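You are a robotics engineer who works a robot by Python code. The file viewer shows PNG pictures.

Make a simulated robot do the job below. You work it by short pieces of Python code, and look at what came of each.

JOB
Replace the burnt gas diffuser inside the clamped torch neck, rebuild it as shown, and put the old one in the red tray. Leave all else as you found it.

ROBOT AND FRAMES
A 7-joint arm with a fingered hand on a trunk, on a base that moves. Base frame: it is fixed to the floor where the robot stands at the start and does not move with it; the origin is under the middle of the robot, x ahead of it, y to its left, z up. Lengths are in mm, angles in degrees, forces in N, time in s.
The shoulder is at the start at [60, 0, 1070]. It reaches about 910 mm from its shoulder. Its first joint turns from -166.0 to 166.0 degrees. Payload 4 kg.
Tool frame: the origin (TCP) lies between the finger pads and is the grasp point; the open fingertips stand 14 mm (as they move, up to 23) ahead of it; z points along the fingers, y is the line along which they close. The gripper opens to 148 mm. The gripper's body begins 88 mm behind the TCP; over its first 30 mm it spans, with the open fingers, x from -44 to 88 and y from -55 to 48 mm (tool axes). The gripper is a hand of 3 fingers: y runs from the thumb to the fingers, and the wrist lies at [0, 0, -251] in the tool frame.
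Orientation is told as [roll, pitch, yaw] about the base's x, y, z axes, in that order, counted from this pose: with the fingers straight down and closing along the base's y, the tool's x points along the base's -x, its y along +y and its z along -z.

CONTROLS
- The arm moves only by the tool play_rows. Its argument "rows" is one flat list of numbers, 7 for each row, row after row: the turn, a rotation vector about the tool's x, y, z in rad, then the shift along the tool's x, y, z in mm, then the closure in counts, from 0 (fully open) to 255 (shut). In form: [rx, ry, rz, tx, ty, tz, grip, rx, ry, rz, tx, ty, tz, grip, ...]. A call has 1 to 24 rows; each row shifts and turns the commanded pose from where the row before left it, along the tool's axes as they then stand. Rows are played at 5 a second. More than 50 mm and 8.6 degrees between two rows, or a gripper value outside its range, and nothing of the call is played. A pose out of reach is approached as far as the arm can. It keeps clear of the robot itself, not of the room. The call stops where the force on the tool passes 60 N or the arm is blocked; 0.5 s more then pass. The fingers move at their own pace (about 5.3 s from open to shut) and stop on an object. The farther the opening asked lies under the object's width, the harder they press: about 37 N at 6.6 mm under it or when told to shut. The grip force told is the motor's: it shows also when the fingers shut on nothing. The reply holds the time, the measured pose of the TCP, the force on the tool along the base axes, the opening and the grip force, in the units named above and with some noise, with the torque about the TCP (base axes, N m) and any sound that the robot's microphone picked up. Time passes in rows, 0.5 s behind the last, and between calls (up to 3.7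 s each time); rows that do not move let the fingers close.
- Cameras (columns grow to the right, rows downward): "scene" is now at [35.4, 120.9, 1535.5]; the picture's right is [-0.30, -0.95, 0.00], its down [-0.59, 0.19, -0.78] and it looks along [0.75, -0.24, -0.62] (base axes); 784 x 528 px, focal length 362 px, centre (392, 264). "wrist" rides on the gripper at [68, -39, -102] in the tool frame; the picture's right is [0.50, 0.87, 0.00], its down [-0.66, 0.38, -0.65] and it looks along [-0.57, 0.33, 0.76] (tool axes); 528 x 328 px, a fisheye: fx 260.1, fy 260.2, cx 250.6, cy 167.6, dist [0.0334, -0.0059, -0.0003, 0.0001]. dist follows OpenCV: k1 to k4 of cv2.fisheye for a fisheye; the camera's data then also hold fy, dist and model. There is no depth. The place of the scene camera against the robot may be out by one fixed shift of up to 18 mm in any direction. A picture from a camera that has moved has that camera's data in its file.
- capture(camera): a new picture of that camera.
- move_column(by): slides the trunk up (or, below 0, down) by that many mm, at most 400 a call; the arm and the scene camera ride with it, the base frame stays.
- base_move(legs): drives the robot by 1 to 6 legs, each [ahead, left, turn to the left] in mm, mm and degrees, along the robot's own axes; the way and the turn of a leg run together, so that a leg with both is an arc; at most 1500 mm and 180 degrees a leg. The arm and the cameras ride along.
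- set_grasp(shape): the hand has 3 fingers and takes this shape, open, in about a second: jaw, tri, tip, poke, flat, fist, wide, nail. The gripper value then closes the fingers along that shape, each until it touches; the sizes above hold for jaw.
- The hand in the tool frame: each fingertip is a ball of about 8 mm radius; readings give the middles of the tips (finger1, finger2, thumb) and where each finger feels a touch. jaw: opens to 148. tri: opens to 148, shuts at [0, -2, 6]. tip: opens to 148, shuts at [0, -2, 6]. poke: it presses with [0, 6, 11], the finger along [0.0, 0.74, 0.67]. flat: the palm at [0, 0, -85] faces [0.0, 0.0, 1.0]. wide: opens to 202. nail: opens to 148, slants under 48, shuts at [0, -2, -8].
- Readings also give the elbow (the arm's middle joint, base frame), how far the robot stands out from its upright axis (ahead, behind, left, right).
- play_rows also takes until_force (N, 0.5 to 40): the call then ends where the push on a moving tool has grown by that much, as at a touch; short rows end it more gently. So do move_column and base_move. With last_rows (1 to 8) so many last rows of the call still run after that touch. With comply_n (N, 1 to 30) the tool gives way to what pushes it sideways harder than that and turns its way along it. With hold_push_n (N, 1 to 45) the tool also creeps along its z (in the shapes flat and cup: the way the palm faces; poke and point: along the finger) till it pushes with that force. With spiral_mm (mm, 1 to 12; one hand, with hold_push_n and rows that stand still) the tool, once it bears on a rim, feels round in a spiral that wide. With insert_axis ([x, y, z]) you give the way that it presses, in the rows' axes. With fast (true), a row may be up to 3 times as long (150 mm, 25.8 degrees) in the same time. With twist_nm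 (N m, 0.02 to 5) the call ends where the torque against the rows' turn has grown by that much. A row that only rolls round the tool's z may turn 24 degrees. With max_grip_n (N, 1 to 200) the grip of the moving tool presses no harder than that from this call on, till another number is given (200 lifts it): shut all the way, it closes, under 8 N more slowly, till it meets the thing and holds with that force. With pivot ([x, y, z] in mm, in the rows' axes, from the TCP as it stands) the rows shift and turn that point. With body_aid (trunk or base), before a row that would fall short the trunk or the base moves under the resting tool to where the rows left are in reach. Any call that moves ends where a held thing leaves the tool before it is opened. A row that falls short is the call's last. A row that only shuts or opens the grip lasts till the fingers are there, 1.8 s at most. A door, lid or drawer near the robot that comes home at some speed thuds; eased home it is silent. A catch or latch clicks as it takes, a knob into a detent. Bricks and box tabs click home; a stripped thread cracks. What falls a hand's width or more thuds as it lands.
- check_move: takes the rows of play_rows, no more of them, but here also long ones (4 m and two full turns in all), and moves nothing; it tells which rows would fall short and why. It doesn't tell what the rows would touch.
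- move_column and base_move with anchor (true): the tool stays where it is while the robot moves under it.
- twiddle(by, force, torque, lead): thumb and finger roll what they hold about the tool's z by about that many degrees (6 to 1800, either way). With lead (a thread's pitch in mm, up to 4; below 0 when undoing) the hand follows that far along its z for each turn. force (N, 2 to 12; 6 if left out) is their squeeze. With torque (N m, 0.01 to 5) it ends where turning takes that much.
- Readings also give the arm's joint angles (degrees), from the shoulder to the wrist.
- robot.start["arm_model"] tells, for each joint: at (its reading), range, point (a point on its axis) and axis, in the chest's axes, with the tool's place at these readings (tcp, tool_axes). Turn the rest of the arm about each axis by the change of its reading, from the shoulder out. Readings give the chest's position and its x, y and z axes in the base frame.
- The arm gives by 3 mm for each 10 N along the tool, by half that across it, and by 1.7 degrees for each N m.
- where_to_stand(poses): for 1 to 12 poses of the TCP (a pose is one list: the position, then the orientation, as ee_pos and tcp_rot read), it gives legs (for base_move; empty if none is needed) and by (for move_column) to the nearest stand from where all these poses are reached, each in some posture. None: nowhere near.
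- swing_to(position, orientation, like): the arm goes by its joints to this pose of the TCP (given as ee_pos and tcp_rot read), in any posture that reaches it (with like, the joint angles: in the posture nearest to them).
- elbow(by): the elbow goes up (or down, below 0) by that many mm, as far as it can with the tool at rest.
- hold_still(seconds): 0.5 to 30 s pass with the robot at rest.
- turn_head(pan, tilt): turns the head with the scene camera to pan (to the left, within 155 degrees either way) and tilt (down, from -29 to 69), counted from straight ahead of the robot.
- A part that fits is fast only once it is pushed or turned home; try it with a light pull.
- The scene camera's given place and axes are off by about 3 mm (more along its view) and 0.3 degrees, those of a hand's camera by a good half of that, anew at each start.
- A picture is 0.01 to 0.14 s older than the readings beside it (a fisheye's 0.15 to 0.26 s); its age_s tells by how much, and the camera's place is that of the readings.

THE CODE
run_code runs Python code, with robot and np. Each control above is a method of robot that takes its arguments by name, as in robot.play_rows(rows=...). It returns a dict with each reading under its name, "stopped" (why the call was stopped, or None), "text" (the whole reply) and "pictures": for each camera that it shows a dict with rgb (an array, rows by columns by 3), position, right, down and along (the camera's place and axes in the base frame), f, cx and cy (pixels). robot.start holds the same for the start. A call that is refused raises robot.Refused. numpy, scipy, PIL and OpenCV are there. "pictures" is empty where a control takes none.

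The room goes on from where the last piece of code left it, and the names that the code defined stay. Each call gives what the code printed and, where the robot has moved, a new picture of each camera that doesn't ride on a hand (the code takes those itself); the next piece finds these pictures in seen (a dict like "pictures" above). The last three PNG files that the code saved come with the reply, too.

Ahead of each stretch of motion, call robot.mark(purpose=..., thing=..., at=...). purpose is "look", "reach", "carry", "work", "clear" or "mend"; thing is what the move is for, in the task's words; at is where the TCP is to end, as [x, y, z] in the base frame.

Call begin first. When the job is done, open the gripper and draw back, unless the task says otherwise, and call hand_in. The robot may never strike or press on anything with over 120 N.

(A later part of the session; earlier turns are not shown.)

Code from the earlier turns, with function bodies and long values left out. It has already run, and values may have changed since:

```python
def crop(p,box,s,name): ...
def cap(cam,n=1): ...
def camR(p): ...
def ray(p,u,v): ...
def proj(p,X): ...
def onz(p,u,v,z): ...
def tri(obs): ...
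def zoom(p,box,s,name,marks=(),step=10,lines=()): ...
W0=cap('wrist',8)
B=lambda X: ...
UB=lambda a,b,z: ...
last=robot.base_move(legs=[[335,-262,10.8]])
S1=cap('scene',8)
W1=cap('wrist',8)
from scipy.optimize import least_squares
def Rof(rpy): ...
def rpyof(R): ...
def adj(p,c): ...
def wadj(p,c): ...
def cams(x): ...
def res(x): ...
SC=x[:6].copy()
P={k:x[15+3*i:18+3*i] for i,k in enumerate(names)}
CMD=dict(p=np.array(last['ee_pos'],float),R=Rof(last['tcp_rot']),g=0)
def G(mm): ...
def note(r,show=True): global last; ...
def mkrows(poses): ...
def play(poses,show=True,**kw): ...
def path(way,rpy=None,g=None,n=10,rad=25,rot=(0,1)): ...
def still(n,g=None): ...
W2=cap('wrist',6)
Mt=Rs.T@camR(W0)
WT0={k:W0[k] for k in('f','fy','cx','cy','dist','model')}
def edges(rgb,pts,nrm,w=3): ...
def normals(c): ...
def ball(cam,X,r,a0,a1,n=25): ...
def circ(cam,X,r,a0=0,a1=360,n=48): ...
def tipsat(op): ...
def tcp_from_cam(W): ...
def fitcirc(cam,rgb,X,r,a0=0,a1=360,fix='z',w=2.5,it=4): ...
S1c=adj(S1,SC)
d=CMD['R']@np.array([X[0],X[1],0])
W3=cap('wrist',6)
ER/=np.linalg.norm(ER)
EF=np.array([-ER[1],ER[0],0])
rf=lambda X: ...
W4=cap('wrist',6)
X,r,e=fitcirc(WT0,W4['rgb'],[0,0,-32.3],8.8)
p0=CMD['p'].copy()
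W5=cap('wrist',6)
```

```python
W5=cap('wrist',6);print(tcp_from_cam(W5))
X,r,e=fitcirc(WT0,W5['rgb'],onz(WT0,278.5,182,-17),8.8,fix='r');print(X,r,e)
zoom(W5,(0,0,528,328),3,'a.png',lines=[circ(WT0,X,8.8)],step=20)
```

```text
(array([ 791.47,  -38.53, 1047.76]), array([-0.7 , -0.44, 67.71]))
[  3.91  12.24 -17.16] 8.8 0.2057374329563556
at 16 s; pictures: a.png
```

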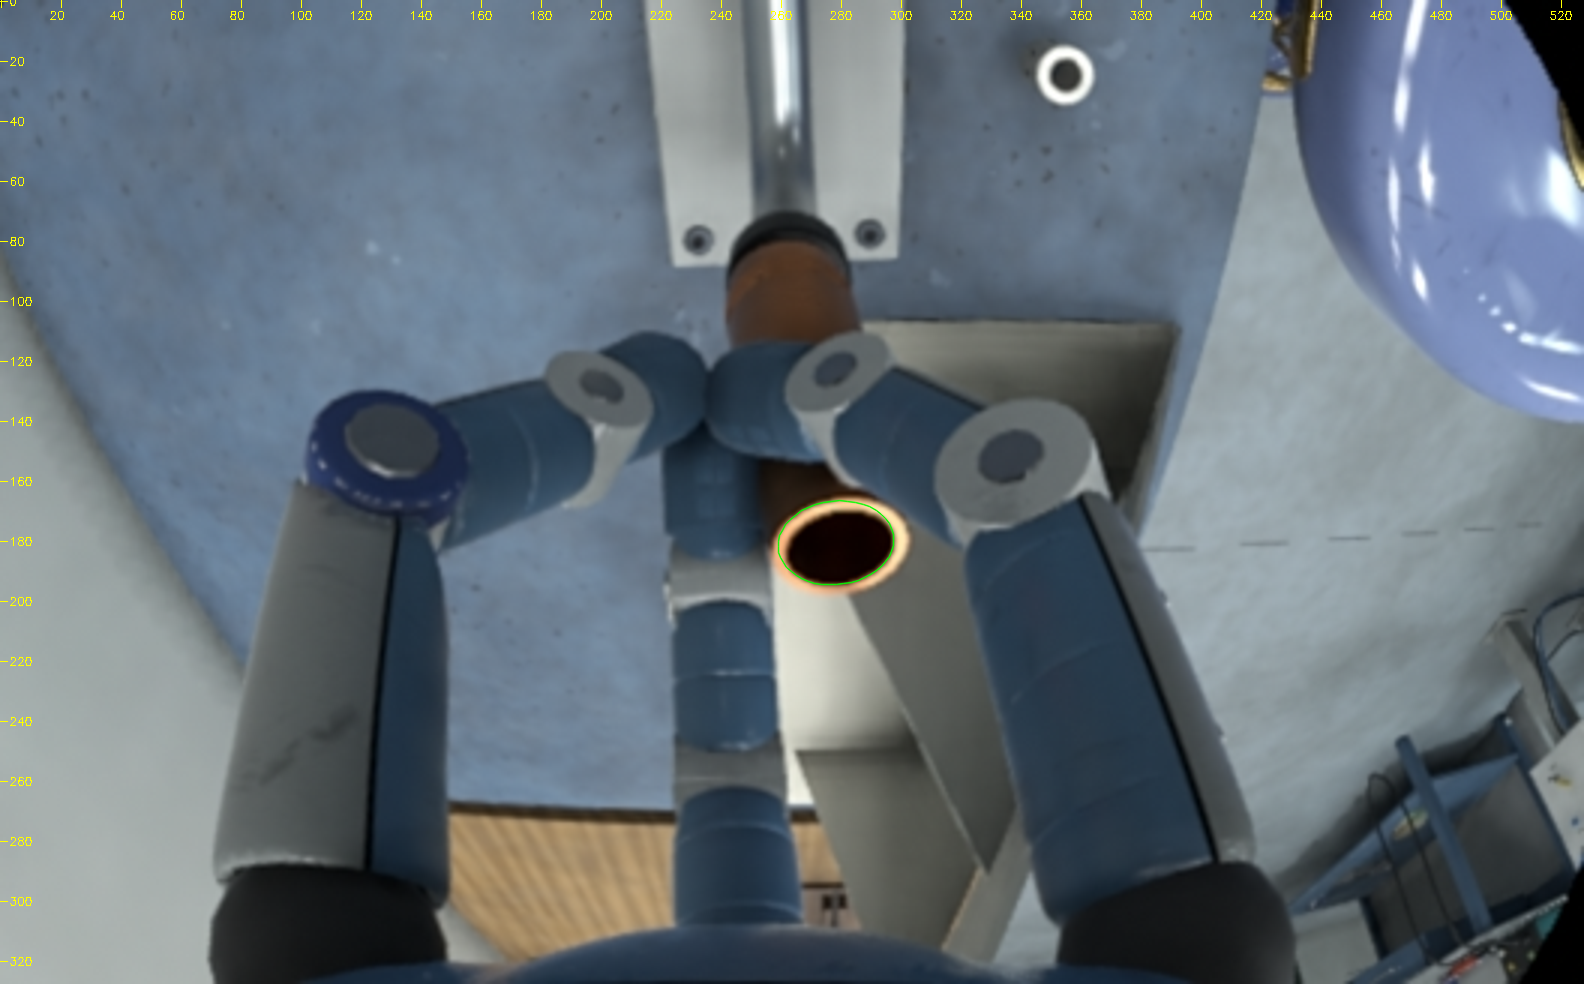

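```python
CMD['p']=np.array([790.6,-38.0,1046.5]);CMD['R']=Rof([-.65,-.35,67.7])
robot.mark(purpose='mend',thing='torch nozzle',at=[784,-34,1016])
play(still(4,G(50)))
W6=cap('wrist',6);print(tcp_from_cam(W6))
zoom(W6,(130,40,370,290),5,'a.png',lines=[circ(W6,[783.5,-33.5,1052.4],8.8)])
```

```text
t: 17.7 | ee_pos: [790.9, -38.8, 1047.4] | tcp_rot: [-0.7, -0.5, 67.6] | force: [-0.3, 0.3, 0.7] | mean force: [1.89, -0.79, 0.15] | wrist_torque: [-0.01, -0.01, -0.01] | opening: 49.8 | grasp_force: 0.1 | shape: tip | fingertips: [[29.5, 16.3, 5.9], [-29.4, 17.2, 5.9], [-0.2, -33.1, 6.3]] | joint angles: [-55.0, 14.9, -46.9, 102.7, 11.6, 66.6, -142.4] | joints allow a turn about the tool's z of: [360.0, -30.0] | chest position: [359.6, -227.8, 1070.1]
   cmd [ 790.6  -38.  1046.5] [-0.65 -0.35 67.7 ]
(array([ 791.34,  -37.61, 1047.46]), array([-0.62, -0.48, 67.65]))
at 18 s; pictures: scene, a.png
```

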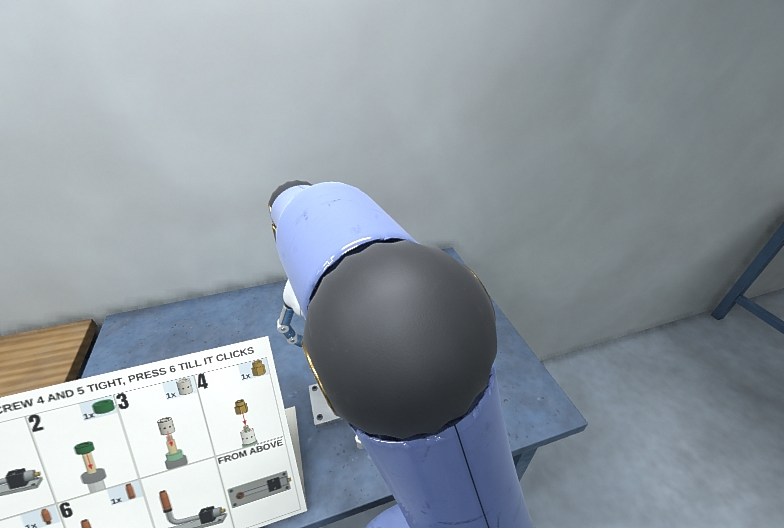

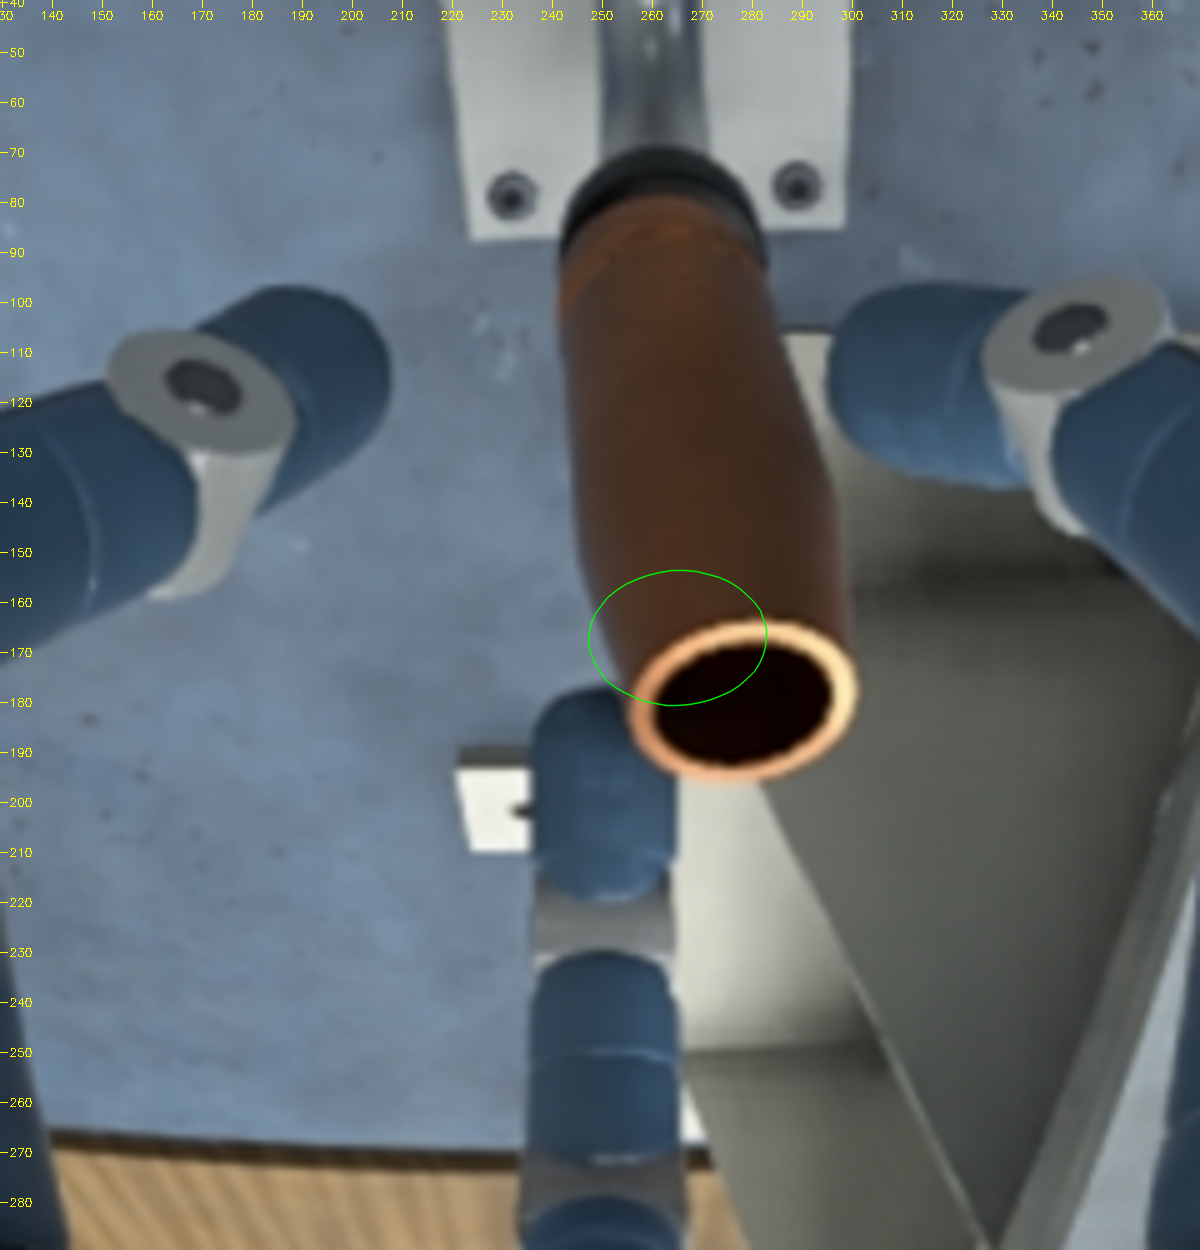

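```python
CMD['p']=np.array([791.2,-38.2,1047.4]);CMD['R']=Rof([-.67,-.48,67.65])
play(path([[784.2,-34.0,1034],[783.8,-33.8,1022]],[0,0,68],G(42),n=4)+[(np.array([783.8,-33.8,1022]),Rof([0,0,68]),255.)]*4,max_grip_n=12)
W7=cap('wrist',6);print(tcp_from_cam(W7))
zoom(W7,(130,40,370,290),5,'a.png',lines=[circ(WT0,[0,0,-38],8.8)])
```

```text
t: 20.5 | ee_pos: [779.9, -32.7, 1019.4] | tcp_rot: [-0.1, 0.3, 68.0] | force: [1.7, -1.4, 0.0] | mean force: [1.24, -0.31, 0.1] | wrist_torque: [-0.04, -0.05, -0.08] | opening: 25.3 | grasp_force: 11.6 | shape: tip | fingertips: [[17.4, 10.0, 5.8], [-16.7, 10.0, 6.7], [0.0, -19.9, 6.2]] | touch: [[12.7, 7.1, 4.7], [-12.2, 8.6, 4.7], [-1.1, -15.1, 6.4]] | joint angles: [-55.2, 15.9, -45.4, 106.6, 12.3, 62.7, -142.2] | joints allow a turn about the tool's z of: [360.0, -30.0] | chest position: [359.8, -227.9, 1070.1]
   cmd [ 783.8  -33.8 1022. ] [ 0.  0. 68.]
(array([ 780.39,  -31.53, 1019.66]), array([-0.04,  0.27, 68.08]))
at 21 s; pictures: scene, a.png
```

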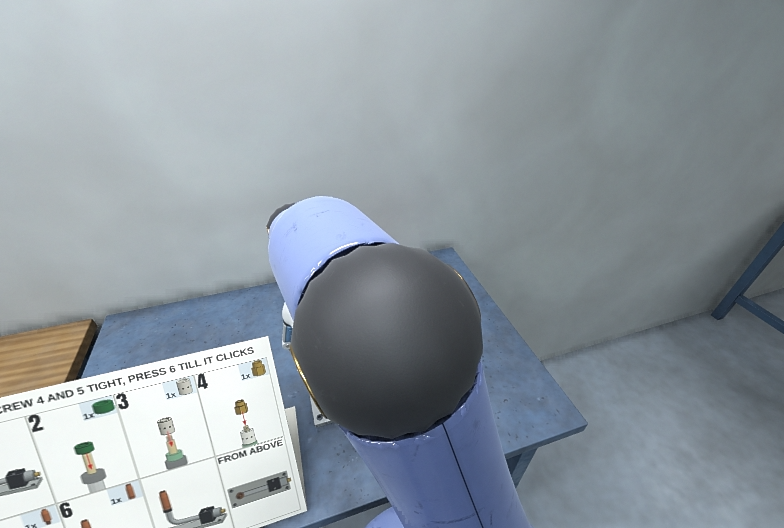

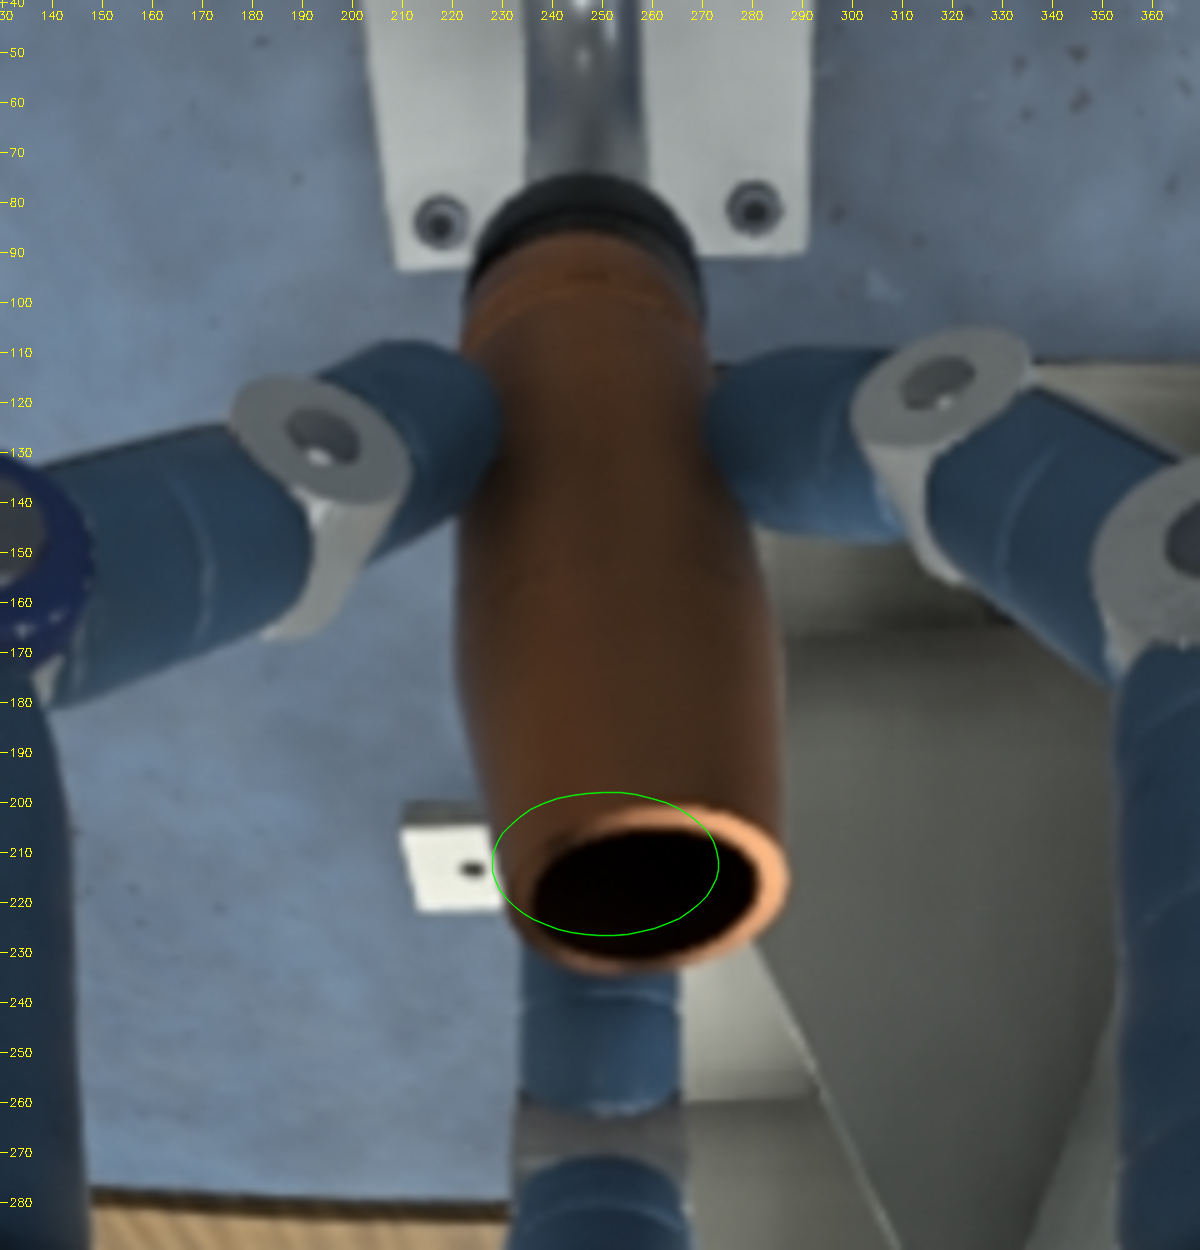

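```python
CMD['p']=np.array([780.1,-32.0,1019.5])
robot.mark(purpose='work',thing='torch nozzle',at=[783,-33,1120])
play([(np.array([780.1+2.7*min(1,z/8),-32-1.3*min(1,z/8),1019.5+z]),CMD['R'],255.) for z in (1.5,4,8,13,19,26,34,43,53,63,73,83,92,98,101)])
W8=cap('wrist',6);print(tcp_from_cam(W8))
zoom(W8,(130,10,370,260),5,'a.png',lines=[circ(WT0,[0,0,-38],8.8)])
S8=adj(cap('scene',6),SC);zoom(S8,(270,280,380,400),8,'b.png')
```

```text
t: 24.0 | ee_pos: [783.7, -34.1, 1120.8] | tcp_rot: [0.4, 0.5, 68.1] | force: [0.2, -0.4, -1.1] | wrist_torque: [0.01, 0.01, -0.03] | opening: 24.6 | grasp_force: 12.2 | shape: tip | fingertips: [[17.4, 10.0, 5.8], [-16.7, 10.0, 6.7], [0.0, -19.9, 6.2]] | touch: [[13.0, 6.6, 4.9], [-11.8, 8.2, 6.4], [-0.8, -15.2, 6.0]] | joint angles: [-54.2, 11.4, -44.6, 92.5, 8.1, 79.9, -138.8] | joints allow a turn about the tool's z of: [350.0, -30.0] | chest position: [359.7, -227.8, 1070.1] | heard: pop
   cmd [ 782.8  -33.3 1120.5] [ 0.  0. 68.]
(array([ 783.16,  -32.99, 1120.84]), array([ 0.34,  0.33, 68.11]))
at 24 s; pictures: scene, a.png, b.png
```

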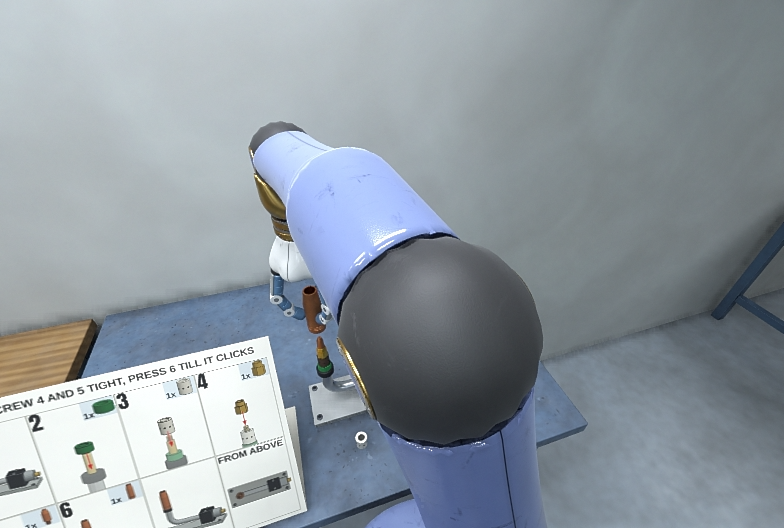

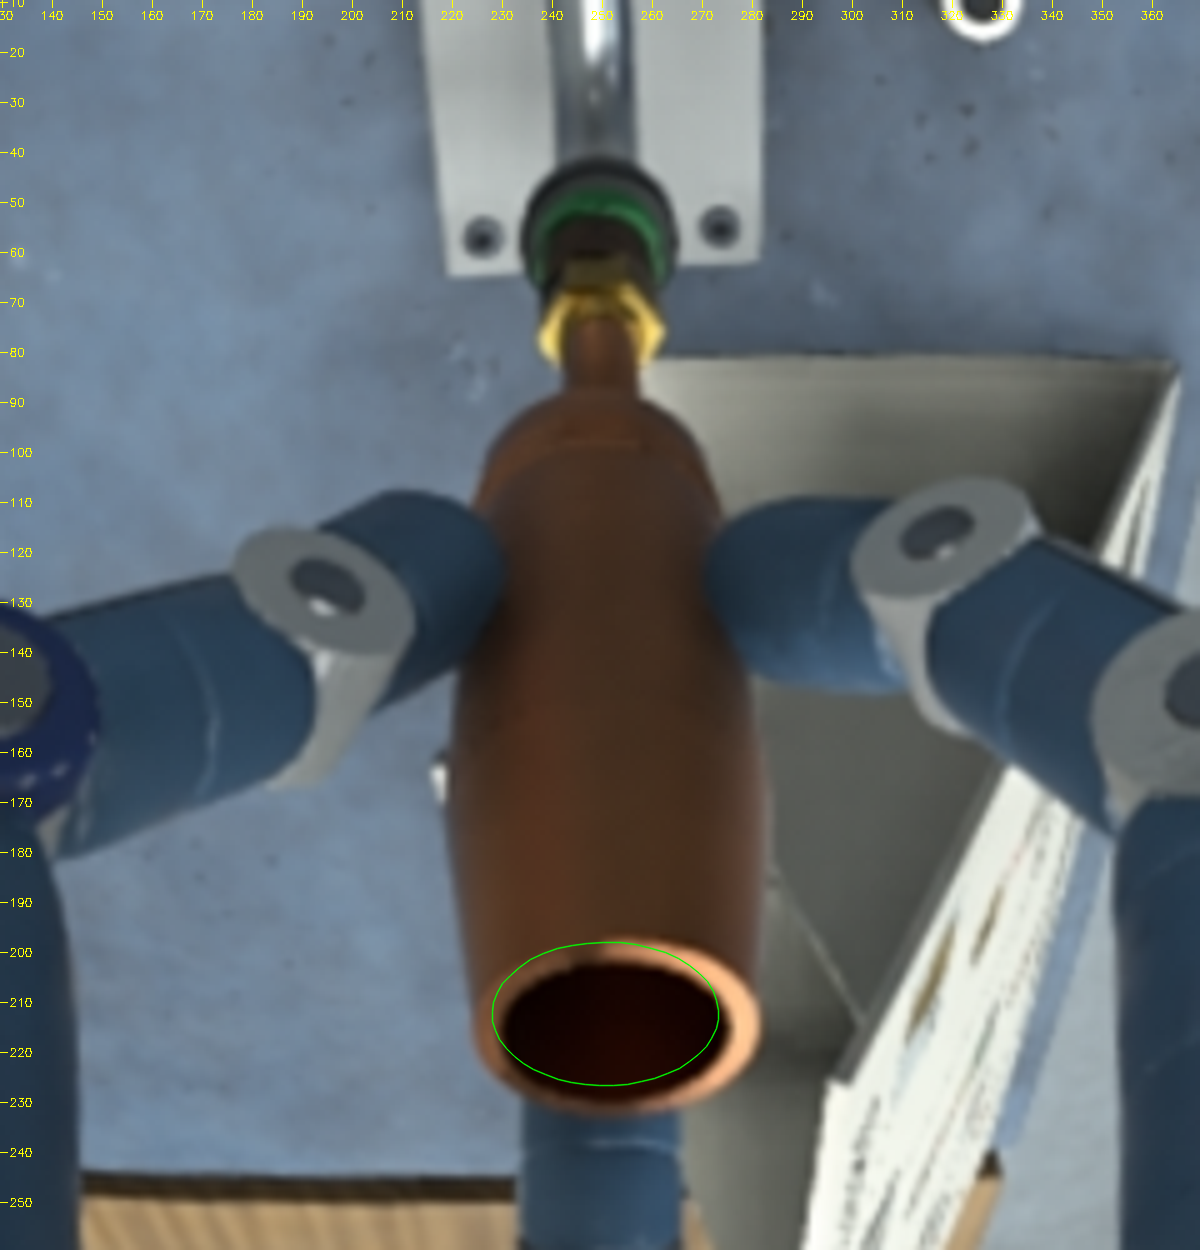

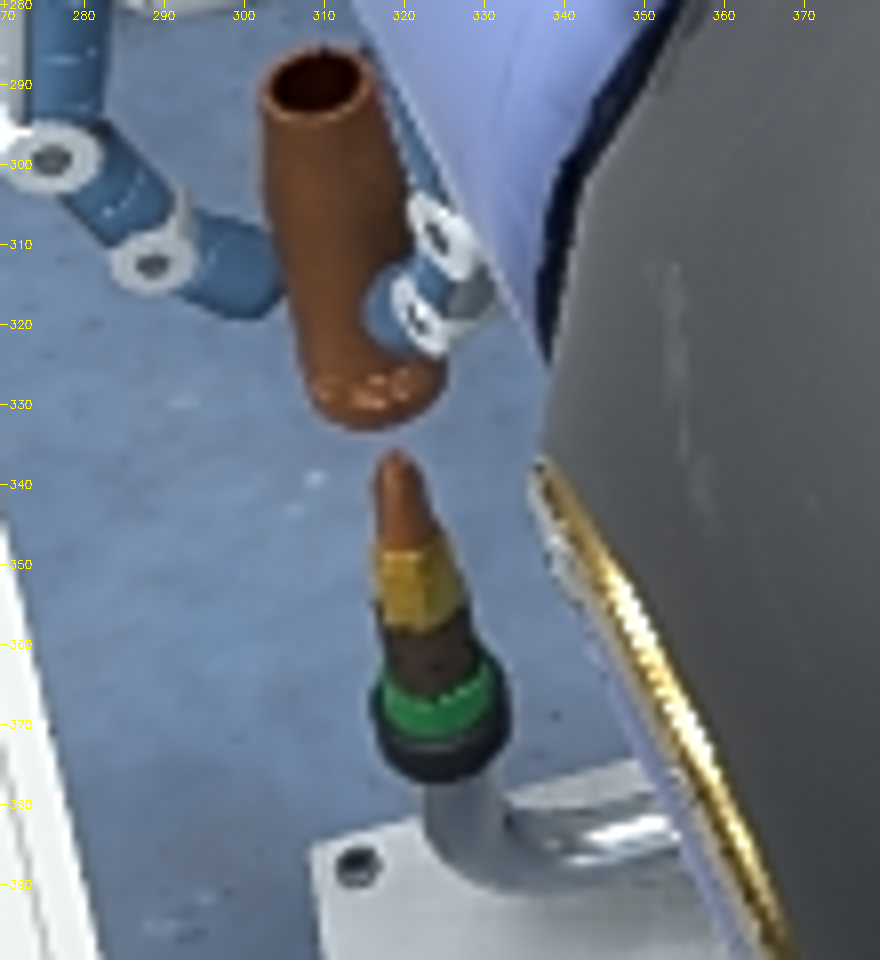

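```python
print(fitcirc(WT0,W8['rgb'],[0.4,0.8,-39.5],8.8,fix='r',w=1.5))
NOZ_SPOT=UB(680,-505,0);print(NOZ_SPOT)
ps=path([[778,-110,1122],NOZ_SPOT+[0,0,1000],NOZ_SPOT+[0,0,914]],[0,0,10],n=18,rad=70,rot=(.05,.85))
print(robot.check_move(rows=mkrows(ps))['text'])
robot.mark(purpose='carry',thing='torch nozzle',at=[round(NOZ_SPOT[0]),round(NOZ_SPOT[1]),903])
play(ps)
W9=cap('wrist',6);print(tcp_from_cam(W9))
zoom(W9,(130,10,370,260),4,'a.png',lines=[circ(WT0,[0,0,-39],8.8)])
S9=adj(cap('scene',8),SC);zoom(S9,(295,325,355,395),14,'b.png',step=5)
```

```text
(array([  0.37,   0.65, -39.76]), 8.8, np.float64(0.19463348191558127))
[ 762.58 -368.64    0.  ]
every row is in reach
fingertips at the last pose, as now bent (base frame): [[744.0, -364.0, 911.0], [777.0, -358.0, 909.0], [766.0, -390.0, 910.0]]
t: 27.9 | ee_pos: [762.5, -371.3, 914.7] | tcp_rot: [-0.2, 0.3, 10.1] | force: [-0.1, -1.1, -1.7] | wrist_torque: [0.0, -0.04, 0.05] | opening: 24.6 | grasp_force: 12.3 | shape: tip | fingertips: [[17.4, 10.0, 5.8], [-16.7, 10.0, 6.7], [0.0, -19.9, 6.2]] | touch: [[12.9, 6.6, 5.4], [-11.8, 8.2, 6.2], [-0.8, -15.2, 5.8]] | joint angles: [-12.1, 26.5, -55.3, 120.8, 29.5, 47.4, -150.6] | joints allow a turn about the tool's z of: [360.0, -40.0] | chest position: [359.7, -227.9, 1069.9]
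   cmd [ 762.58 -368.64  914.  ] [ 0.  0. 10.]
(array([ 764.11, -370.83,  915.84]), array([-0.25,  0.08, 10.07]))
at 28 s; pictures: scene, a.png, b.png
```

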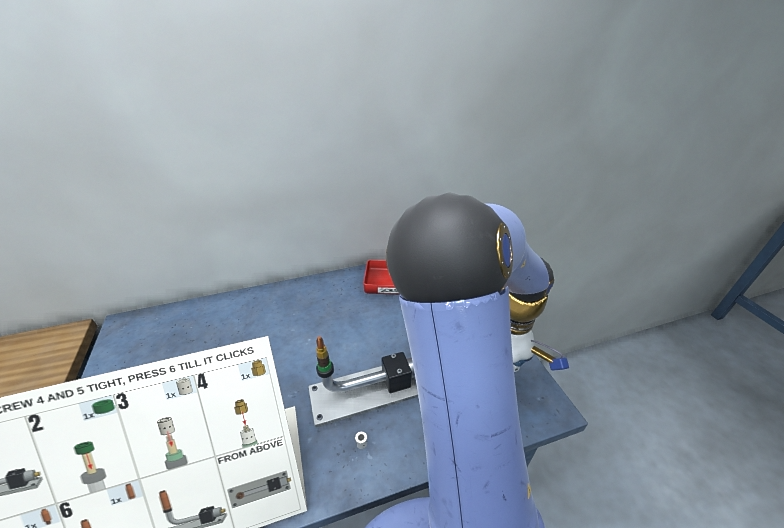

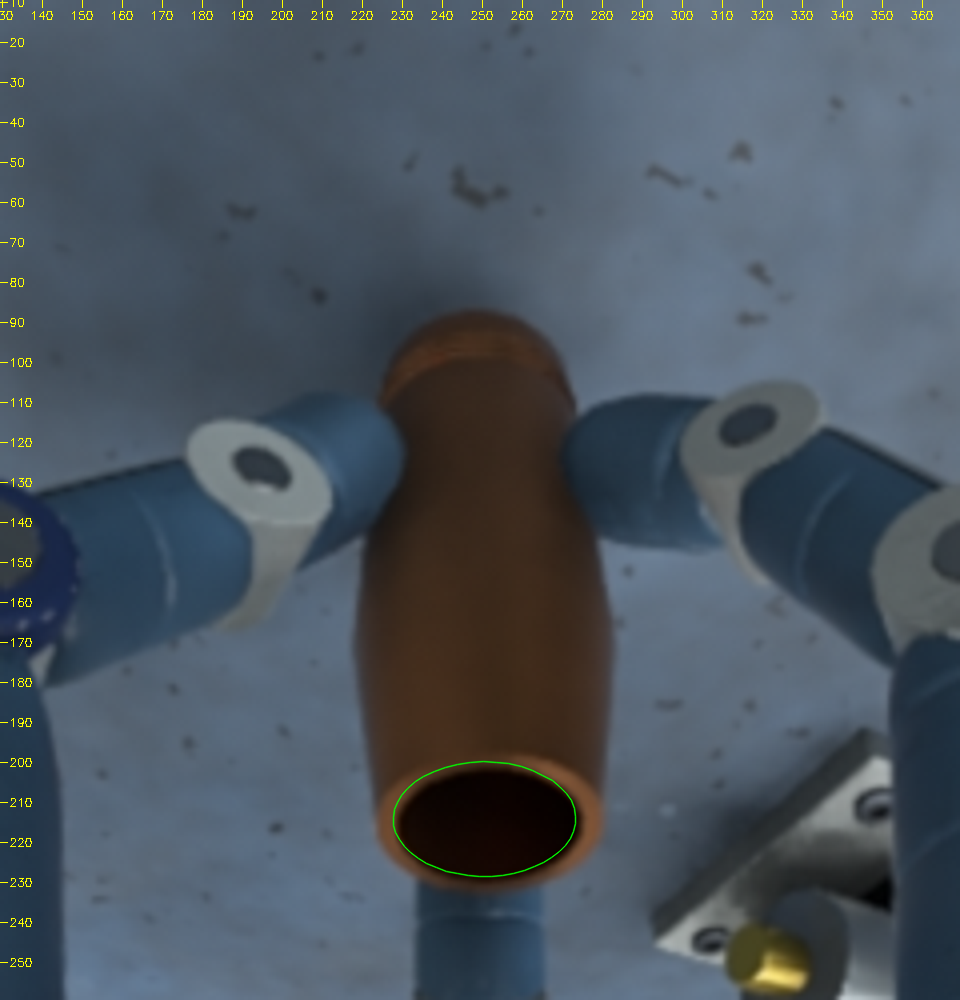

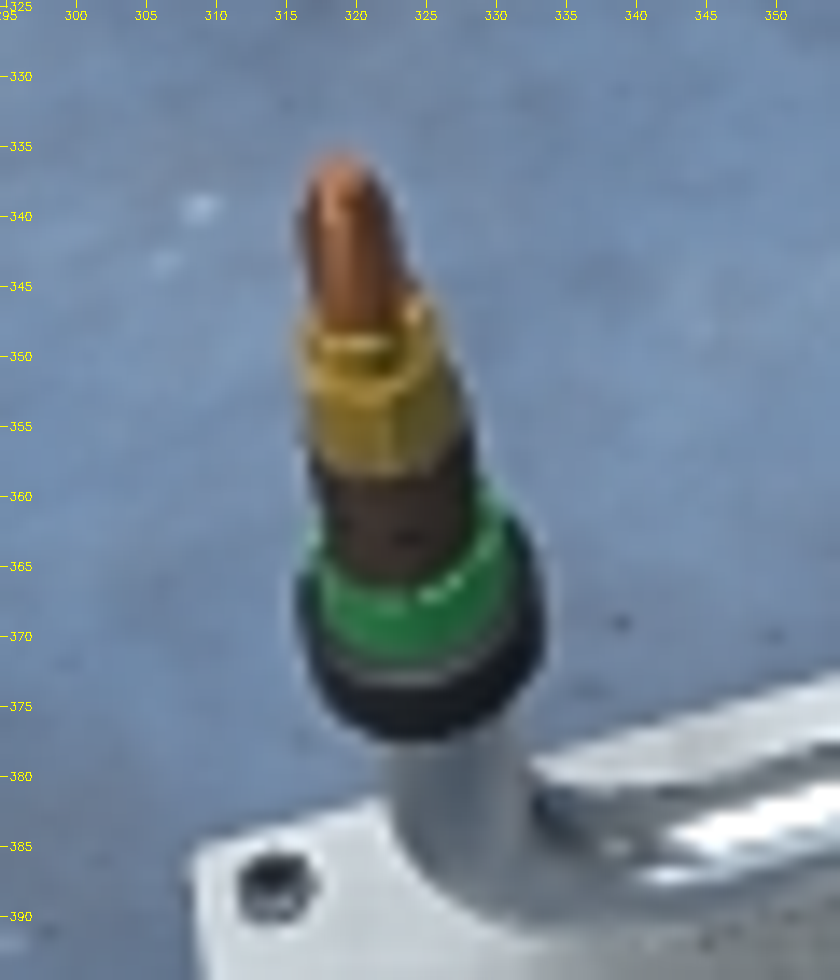

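```python
def down(dist,step=2,g=None):
    n=int(np.ceil(abs(dist)/step));return [(CMD['p']-[0,0,dist*(i+1)/n],CMD['R'].copy(),CMD['g'] if g is None else g) for i in range(n)]
def meas(W=None):
    W=W or cap('wrist');a,b=tcp_from_cam(W)
    return (a+np.array(last['ee_pos']))/2,(b+np.array(last['tcp_rot']))/2
play(down(20,2),until_force=3)
W10=cap('wrist',6);print(tcp_from_cam(W10))
AX=np.array([783.9,-33.7,0])
def zfront(cam,u,v,r,ax=AX):
    d=cam['position']-ax;d[2]=0;d/=np.linalg.norm(d)
    return least_squares(lambda z:proj(cam,ax+r*d+[0,0,z[0]])[1:]-v,[1000]).x[0]
for k,v,r in[('tip top',337.3,0),('holder top',349.3,7),('hex top',352.8,10.5),('hex bottom',358.8,10.5),('diff bottom',366.6,10.5),('ring bottom',371.8,13),('collar top',373.3,16.5),('collar bottom',377.6,16.5)]: print(k,zfront(S9,0,v,r))
zoom(W10,(130,10,370,260),4,'a.png',lines=[circ(WT0,[0,0,-39],8.8),circ(WT0,[0,0,51],15)])
```

```text
t: 30.2 | ee_pos: [764.0, -371.6, 895.6] | tcp_rot: [-0.2, 0.2, 10.1] | force: [0.5, -0.1, -1.5] | wrist_torque: [0.03, 0.03, 0.03] | opening: 24.6 | grasp_force: 11.9 | shape: tip | fingertips: [[17.4, 10.0, 5.8], [-16.7, 10.0, 6.7], [0.0, -19.9, 6.2]] | touch: [[12.7, 6.5, 4.7], [-12.3, 7.7, 5.5], [-0.6, -14.6, 6.2]] | joint angles: [-10.4, 29.3, -53.4, 121.8, 33.3, 44.9, -153.7] | joints allow a turn about the tool's z of: [360.0, -100.0] | chest position: [359.0, -227.9, 1070.7]
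   cmd [ 762.58 -368.64  894.  ] [ 0.  0. 10.]
(array([ 763.64, -369.94,  896.18]), array([-0.23,  0.22, 10.08]))
tip top 1049.5284233378723
holder top 1025.8899095749537
hex top 1020.6127863459315
hex bottom 1003.8443849761121
diff bottom 981.190814803977
ring bottom 968.9518697659154
collar top 969.2128651006178
collar bottom 955.9756203145789
at 30 s; pictures: scene, a.png
```

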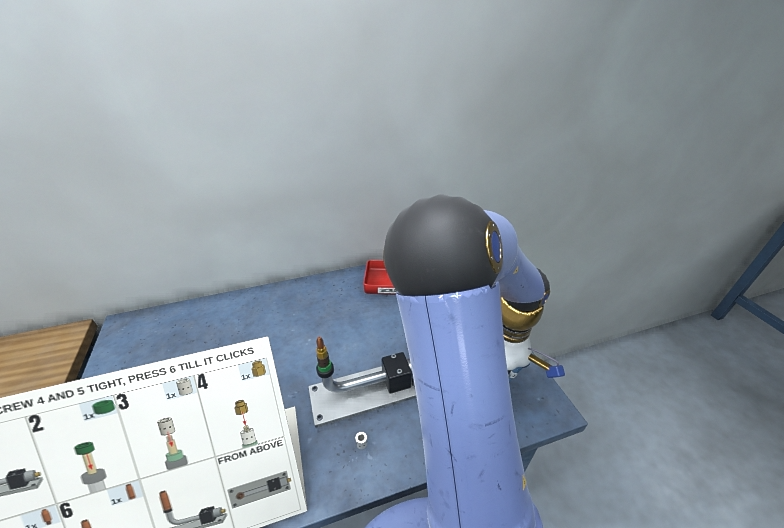

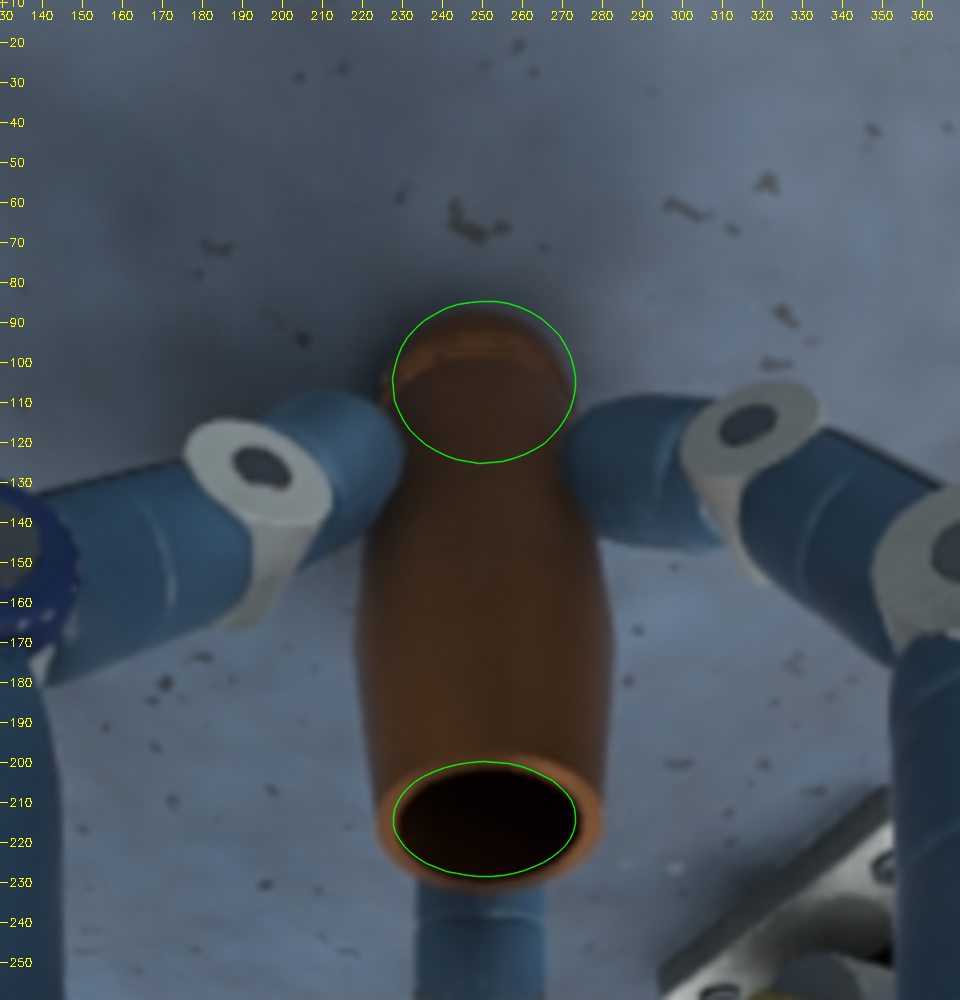

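```python
play(down(9,1.2),until_force=2.5)
W10=cap('wrist',6);print(tcp_from_cam(W10))
zoom(W10,(130,10,370,260),4,'a.png',lines=[circ(WT0,[0,0,-39],8.8),circ(WT0,[0,0,44.5],15)])
```

```text
STOPPED stopped in row 4: the force on the tool changed by as much as was asked; the commanded pose now lies on the row's line, as far along as the tool got
t: 31.5 | ee_pos: [762.7, -369.1, 893.7] | tcp_rot: [-0.2, 0.2, 10.1] | force: [-0.5, -0.1, -0.8] | wrist_torque: [0.01, -0.02, 0.02] | opening: 24.6 | grasp_force: 12.2 | shape: tip | fingertips: [[17.4, 10.0, 5.8], [-17.1, 8.8, 5.9], [0.0, -19.9, 6.2]] | touch: [[13.4, 7.3, 4.8], [-11.9, 7.8, 6.8], [-0.5, -14.5, 6.3]] | joint angles: [-10.1, 29.4, -53.0, 122.0, 33.5, 44.5, -153.9] | joints allow a turn about the tool's z of: [360.0, -100.0] | chest position: [358.9, -227.9, 1070.7] | stopped in row 4: the force on the tool changed by as much as was asked; the commanded pose now lies on the row's line, as far along as the tool got
   cmd [ 762.58 -368.64  885.  ] [ 0.  0. 10.]
(array([ 762.3 , -369.11,  893.37]), array([-0.2 ,  0.25, 10.08]))
at 32 s; pictures: scene, a.png
```

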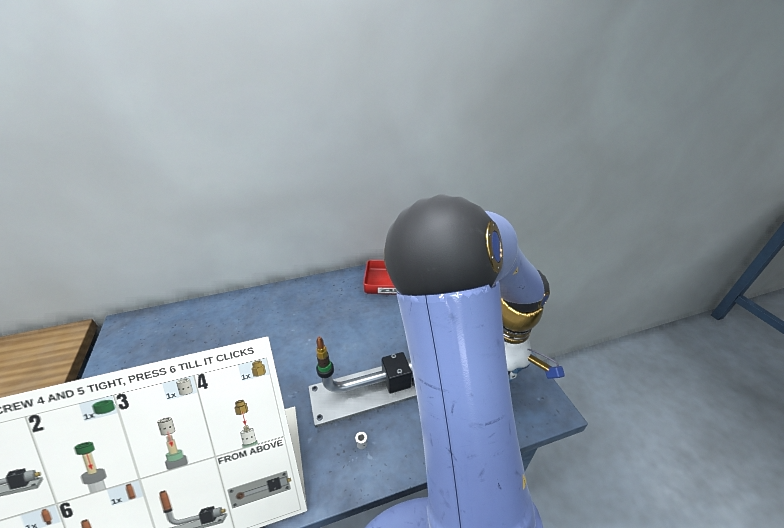

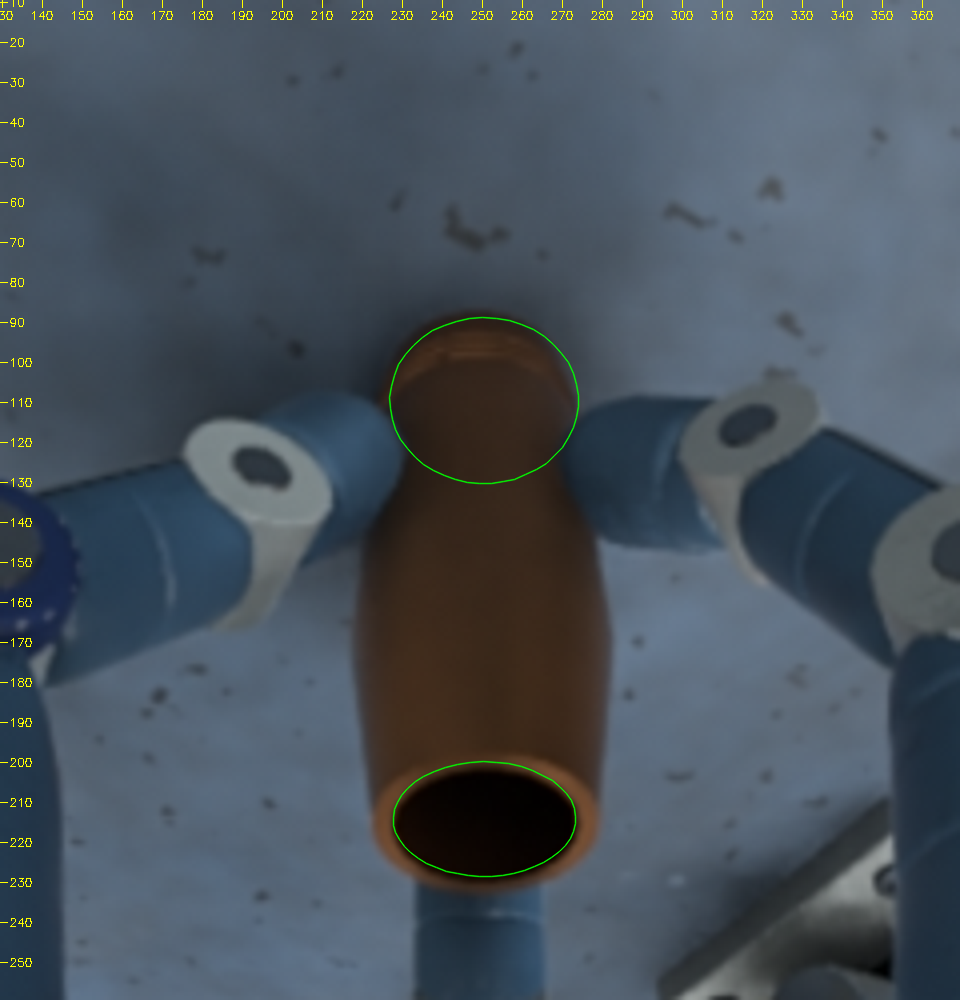

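```python
CMD['p']=np.array([762.58,-368.64,893.3])
robot.mark(purpose='clear',thing='torch nozzle',at=[763,-369,975])
play(still(2,G(44)))
W11=cap('wrist',6);print(tcp_from_cam(W11));print(fitcirc(WT0,W11['rgb'],[0,0,-39.7],8.8,fix='r',w=1.5))
print(fitcirc(W11,W11['rgb'],tcp_from_cam(W11)[0]+[0,0,39.7],8.8,fix='r',w=1.5))
ST,e=tri([(W1,376,216.7),(W2,228.7,176),(W3,226.5,212.7)]);print(ST,B(ST),e)
print([B(onz(W3,u,v,ST[2])) for u,v in((212.5,204.5),(215.5,220.8),(224,212.7),(229,212.7))])
zoom(W11,(130,10,370,260),4,'a.png',lines=[circ(WT0,[0,0,-39.7],8.8)])
zoom(W3,(200,190,245,230),16,'b.png')
```

```text
t: 32.9 | ee_pos: [762.6, -369.2, 894.0] | tcp_rot: [-0.2, 0.2, 10.1] | force: [0.0, 0.8, -0.6] | mean force: [0.04, -0.07, -0.29] | wrist_torque: [0.02, 0.0, -0.03] | opening: 43.9 | grasp_force: 0.1 | shape: tip | fingertips: [[26.4, 14.8, 5.6], [-25.5, 14.6, 6.1], [-0.1, -29.5, 6.4]] | joint angles: [-10.1, 29.4, -53.1, 122.0, 33.5, 44.6, -153.9] | joints allow a turn about the tool's z of: [360.0, -100.0] | chest position: [358.8, -227.9, 1070.7]
   cmd [ 762.58 -368.64  893.3 ] [ 0.  0. 10.]
(array([ 762.29, -369.25,  893.64]), array([-0.23,  0.26, 10.08]))
(array([  7.96,  -4.55, -45.81]), 8.8, np.float64(0.31649909483872724))
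(array([ 761.94, -370.88,  933.26]), 8.8, np.float64(0.09771279832528071))
[789.78 214.67 856.88] [816.01  62.88 856.88] [array([0.2, 0.1]), array([ 0.1, -0.3]), array([-0.4,  0. ])]
[array([834.84,  42.03, 856.88]), array([836.36,  83.47, 856.88]), array([819.34,  62.67, 856.88]), array([811.29,  62.99, 856.88])]
at 33 s; pictures: scene, a.png, b.png
```

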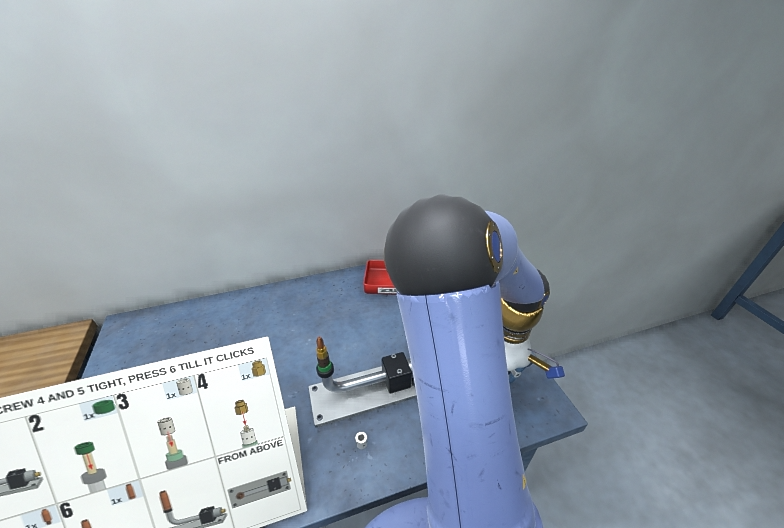

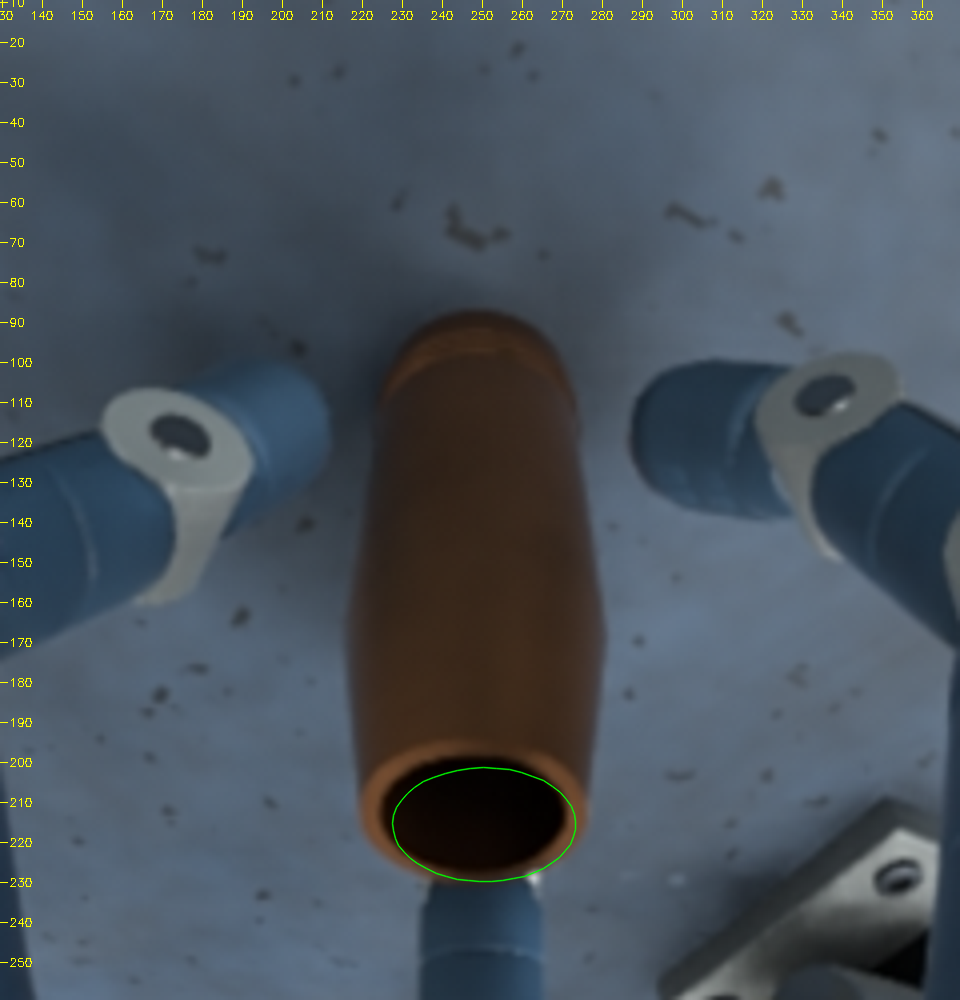

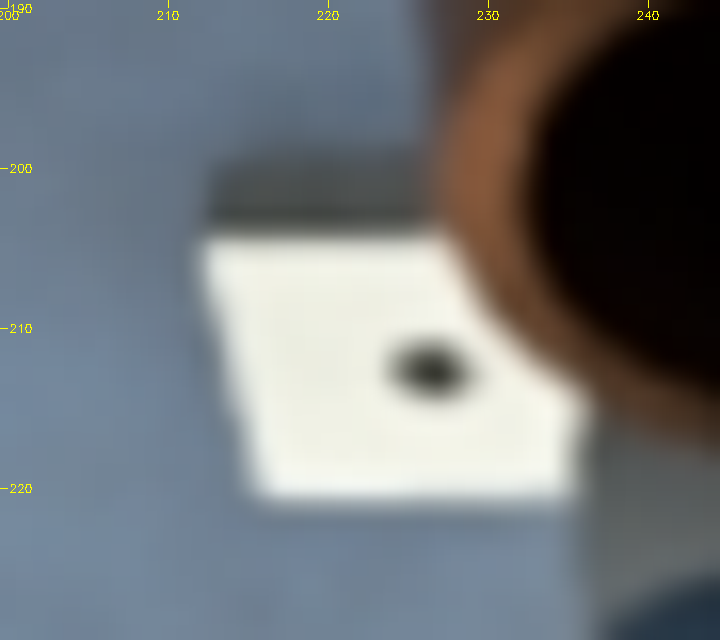

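```python
NOZ_AT=np.array([762.1,-370.7,933.3]);TZ=849.4
robot.mark(purpose='reach',thing='contact tip (part 5)',at=[784,-34,1042])
YAW=52
ps=path([[762.3,-369.5,1030],[780,-110,1110],[783.9,-33.7,1105],[783.9,-33.7,1072]],[0,0,YAW],n=18,rad=65,rot=(.15,.85))
ps=[(p,R,G(44) if p[2]<965 else G(24)) for p,R,g in ps]
play(ps)
W12=cap('wrist',6);print(tcp_from_cam(W12))
zoom(W12,(190,50,310,190),8,'a.png',lines=[circ(WT0,[0,0,22.5],3.3)])
```

```text
t: 37.0 | ee_pos: [783.6, -34.6, 1069.9] | tcp_rot: [0.1, 0.3, 52.0] | force: [-0.3, -0.5, 0.4] | wrist_torque: [0.01, 0.0, -0.04] | opening: 24.0 | grasp_force: 0.1 | shape: tip | fingertips: [[17.0, 10.1, 5.3], [-17.8, 10.2, 5.8], [-0.7, -20.2, 5.9]] | joint angles: [-56.2, 13.8, -47.3, 99.8, 10.6, 71.4, -125.1] | joints allow a turn about the tool's z of: [340.0, -50.0] | chest position: [358.8, -227.9, 1070.4]
   cmd [ 783.9  -33.7 1072. ] [ 0.  0. 52.]
(array([ 786.77,  -33.68, 1070.87]), array([ 0.21,  0.32, 52.  ]))
at 37 s; pictures: scene, a.png
```

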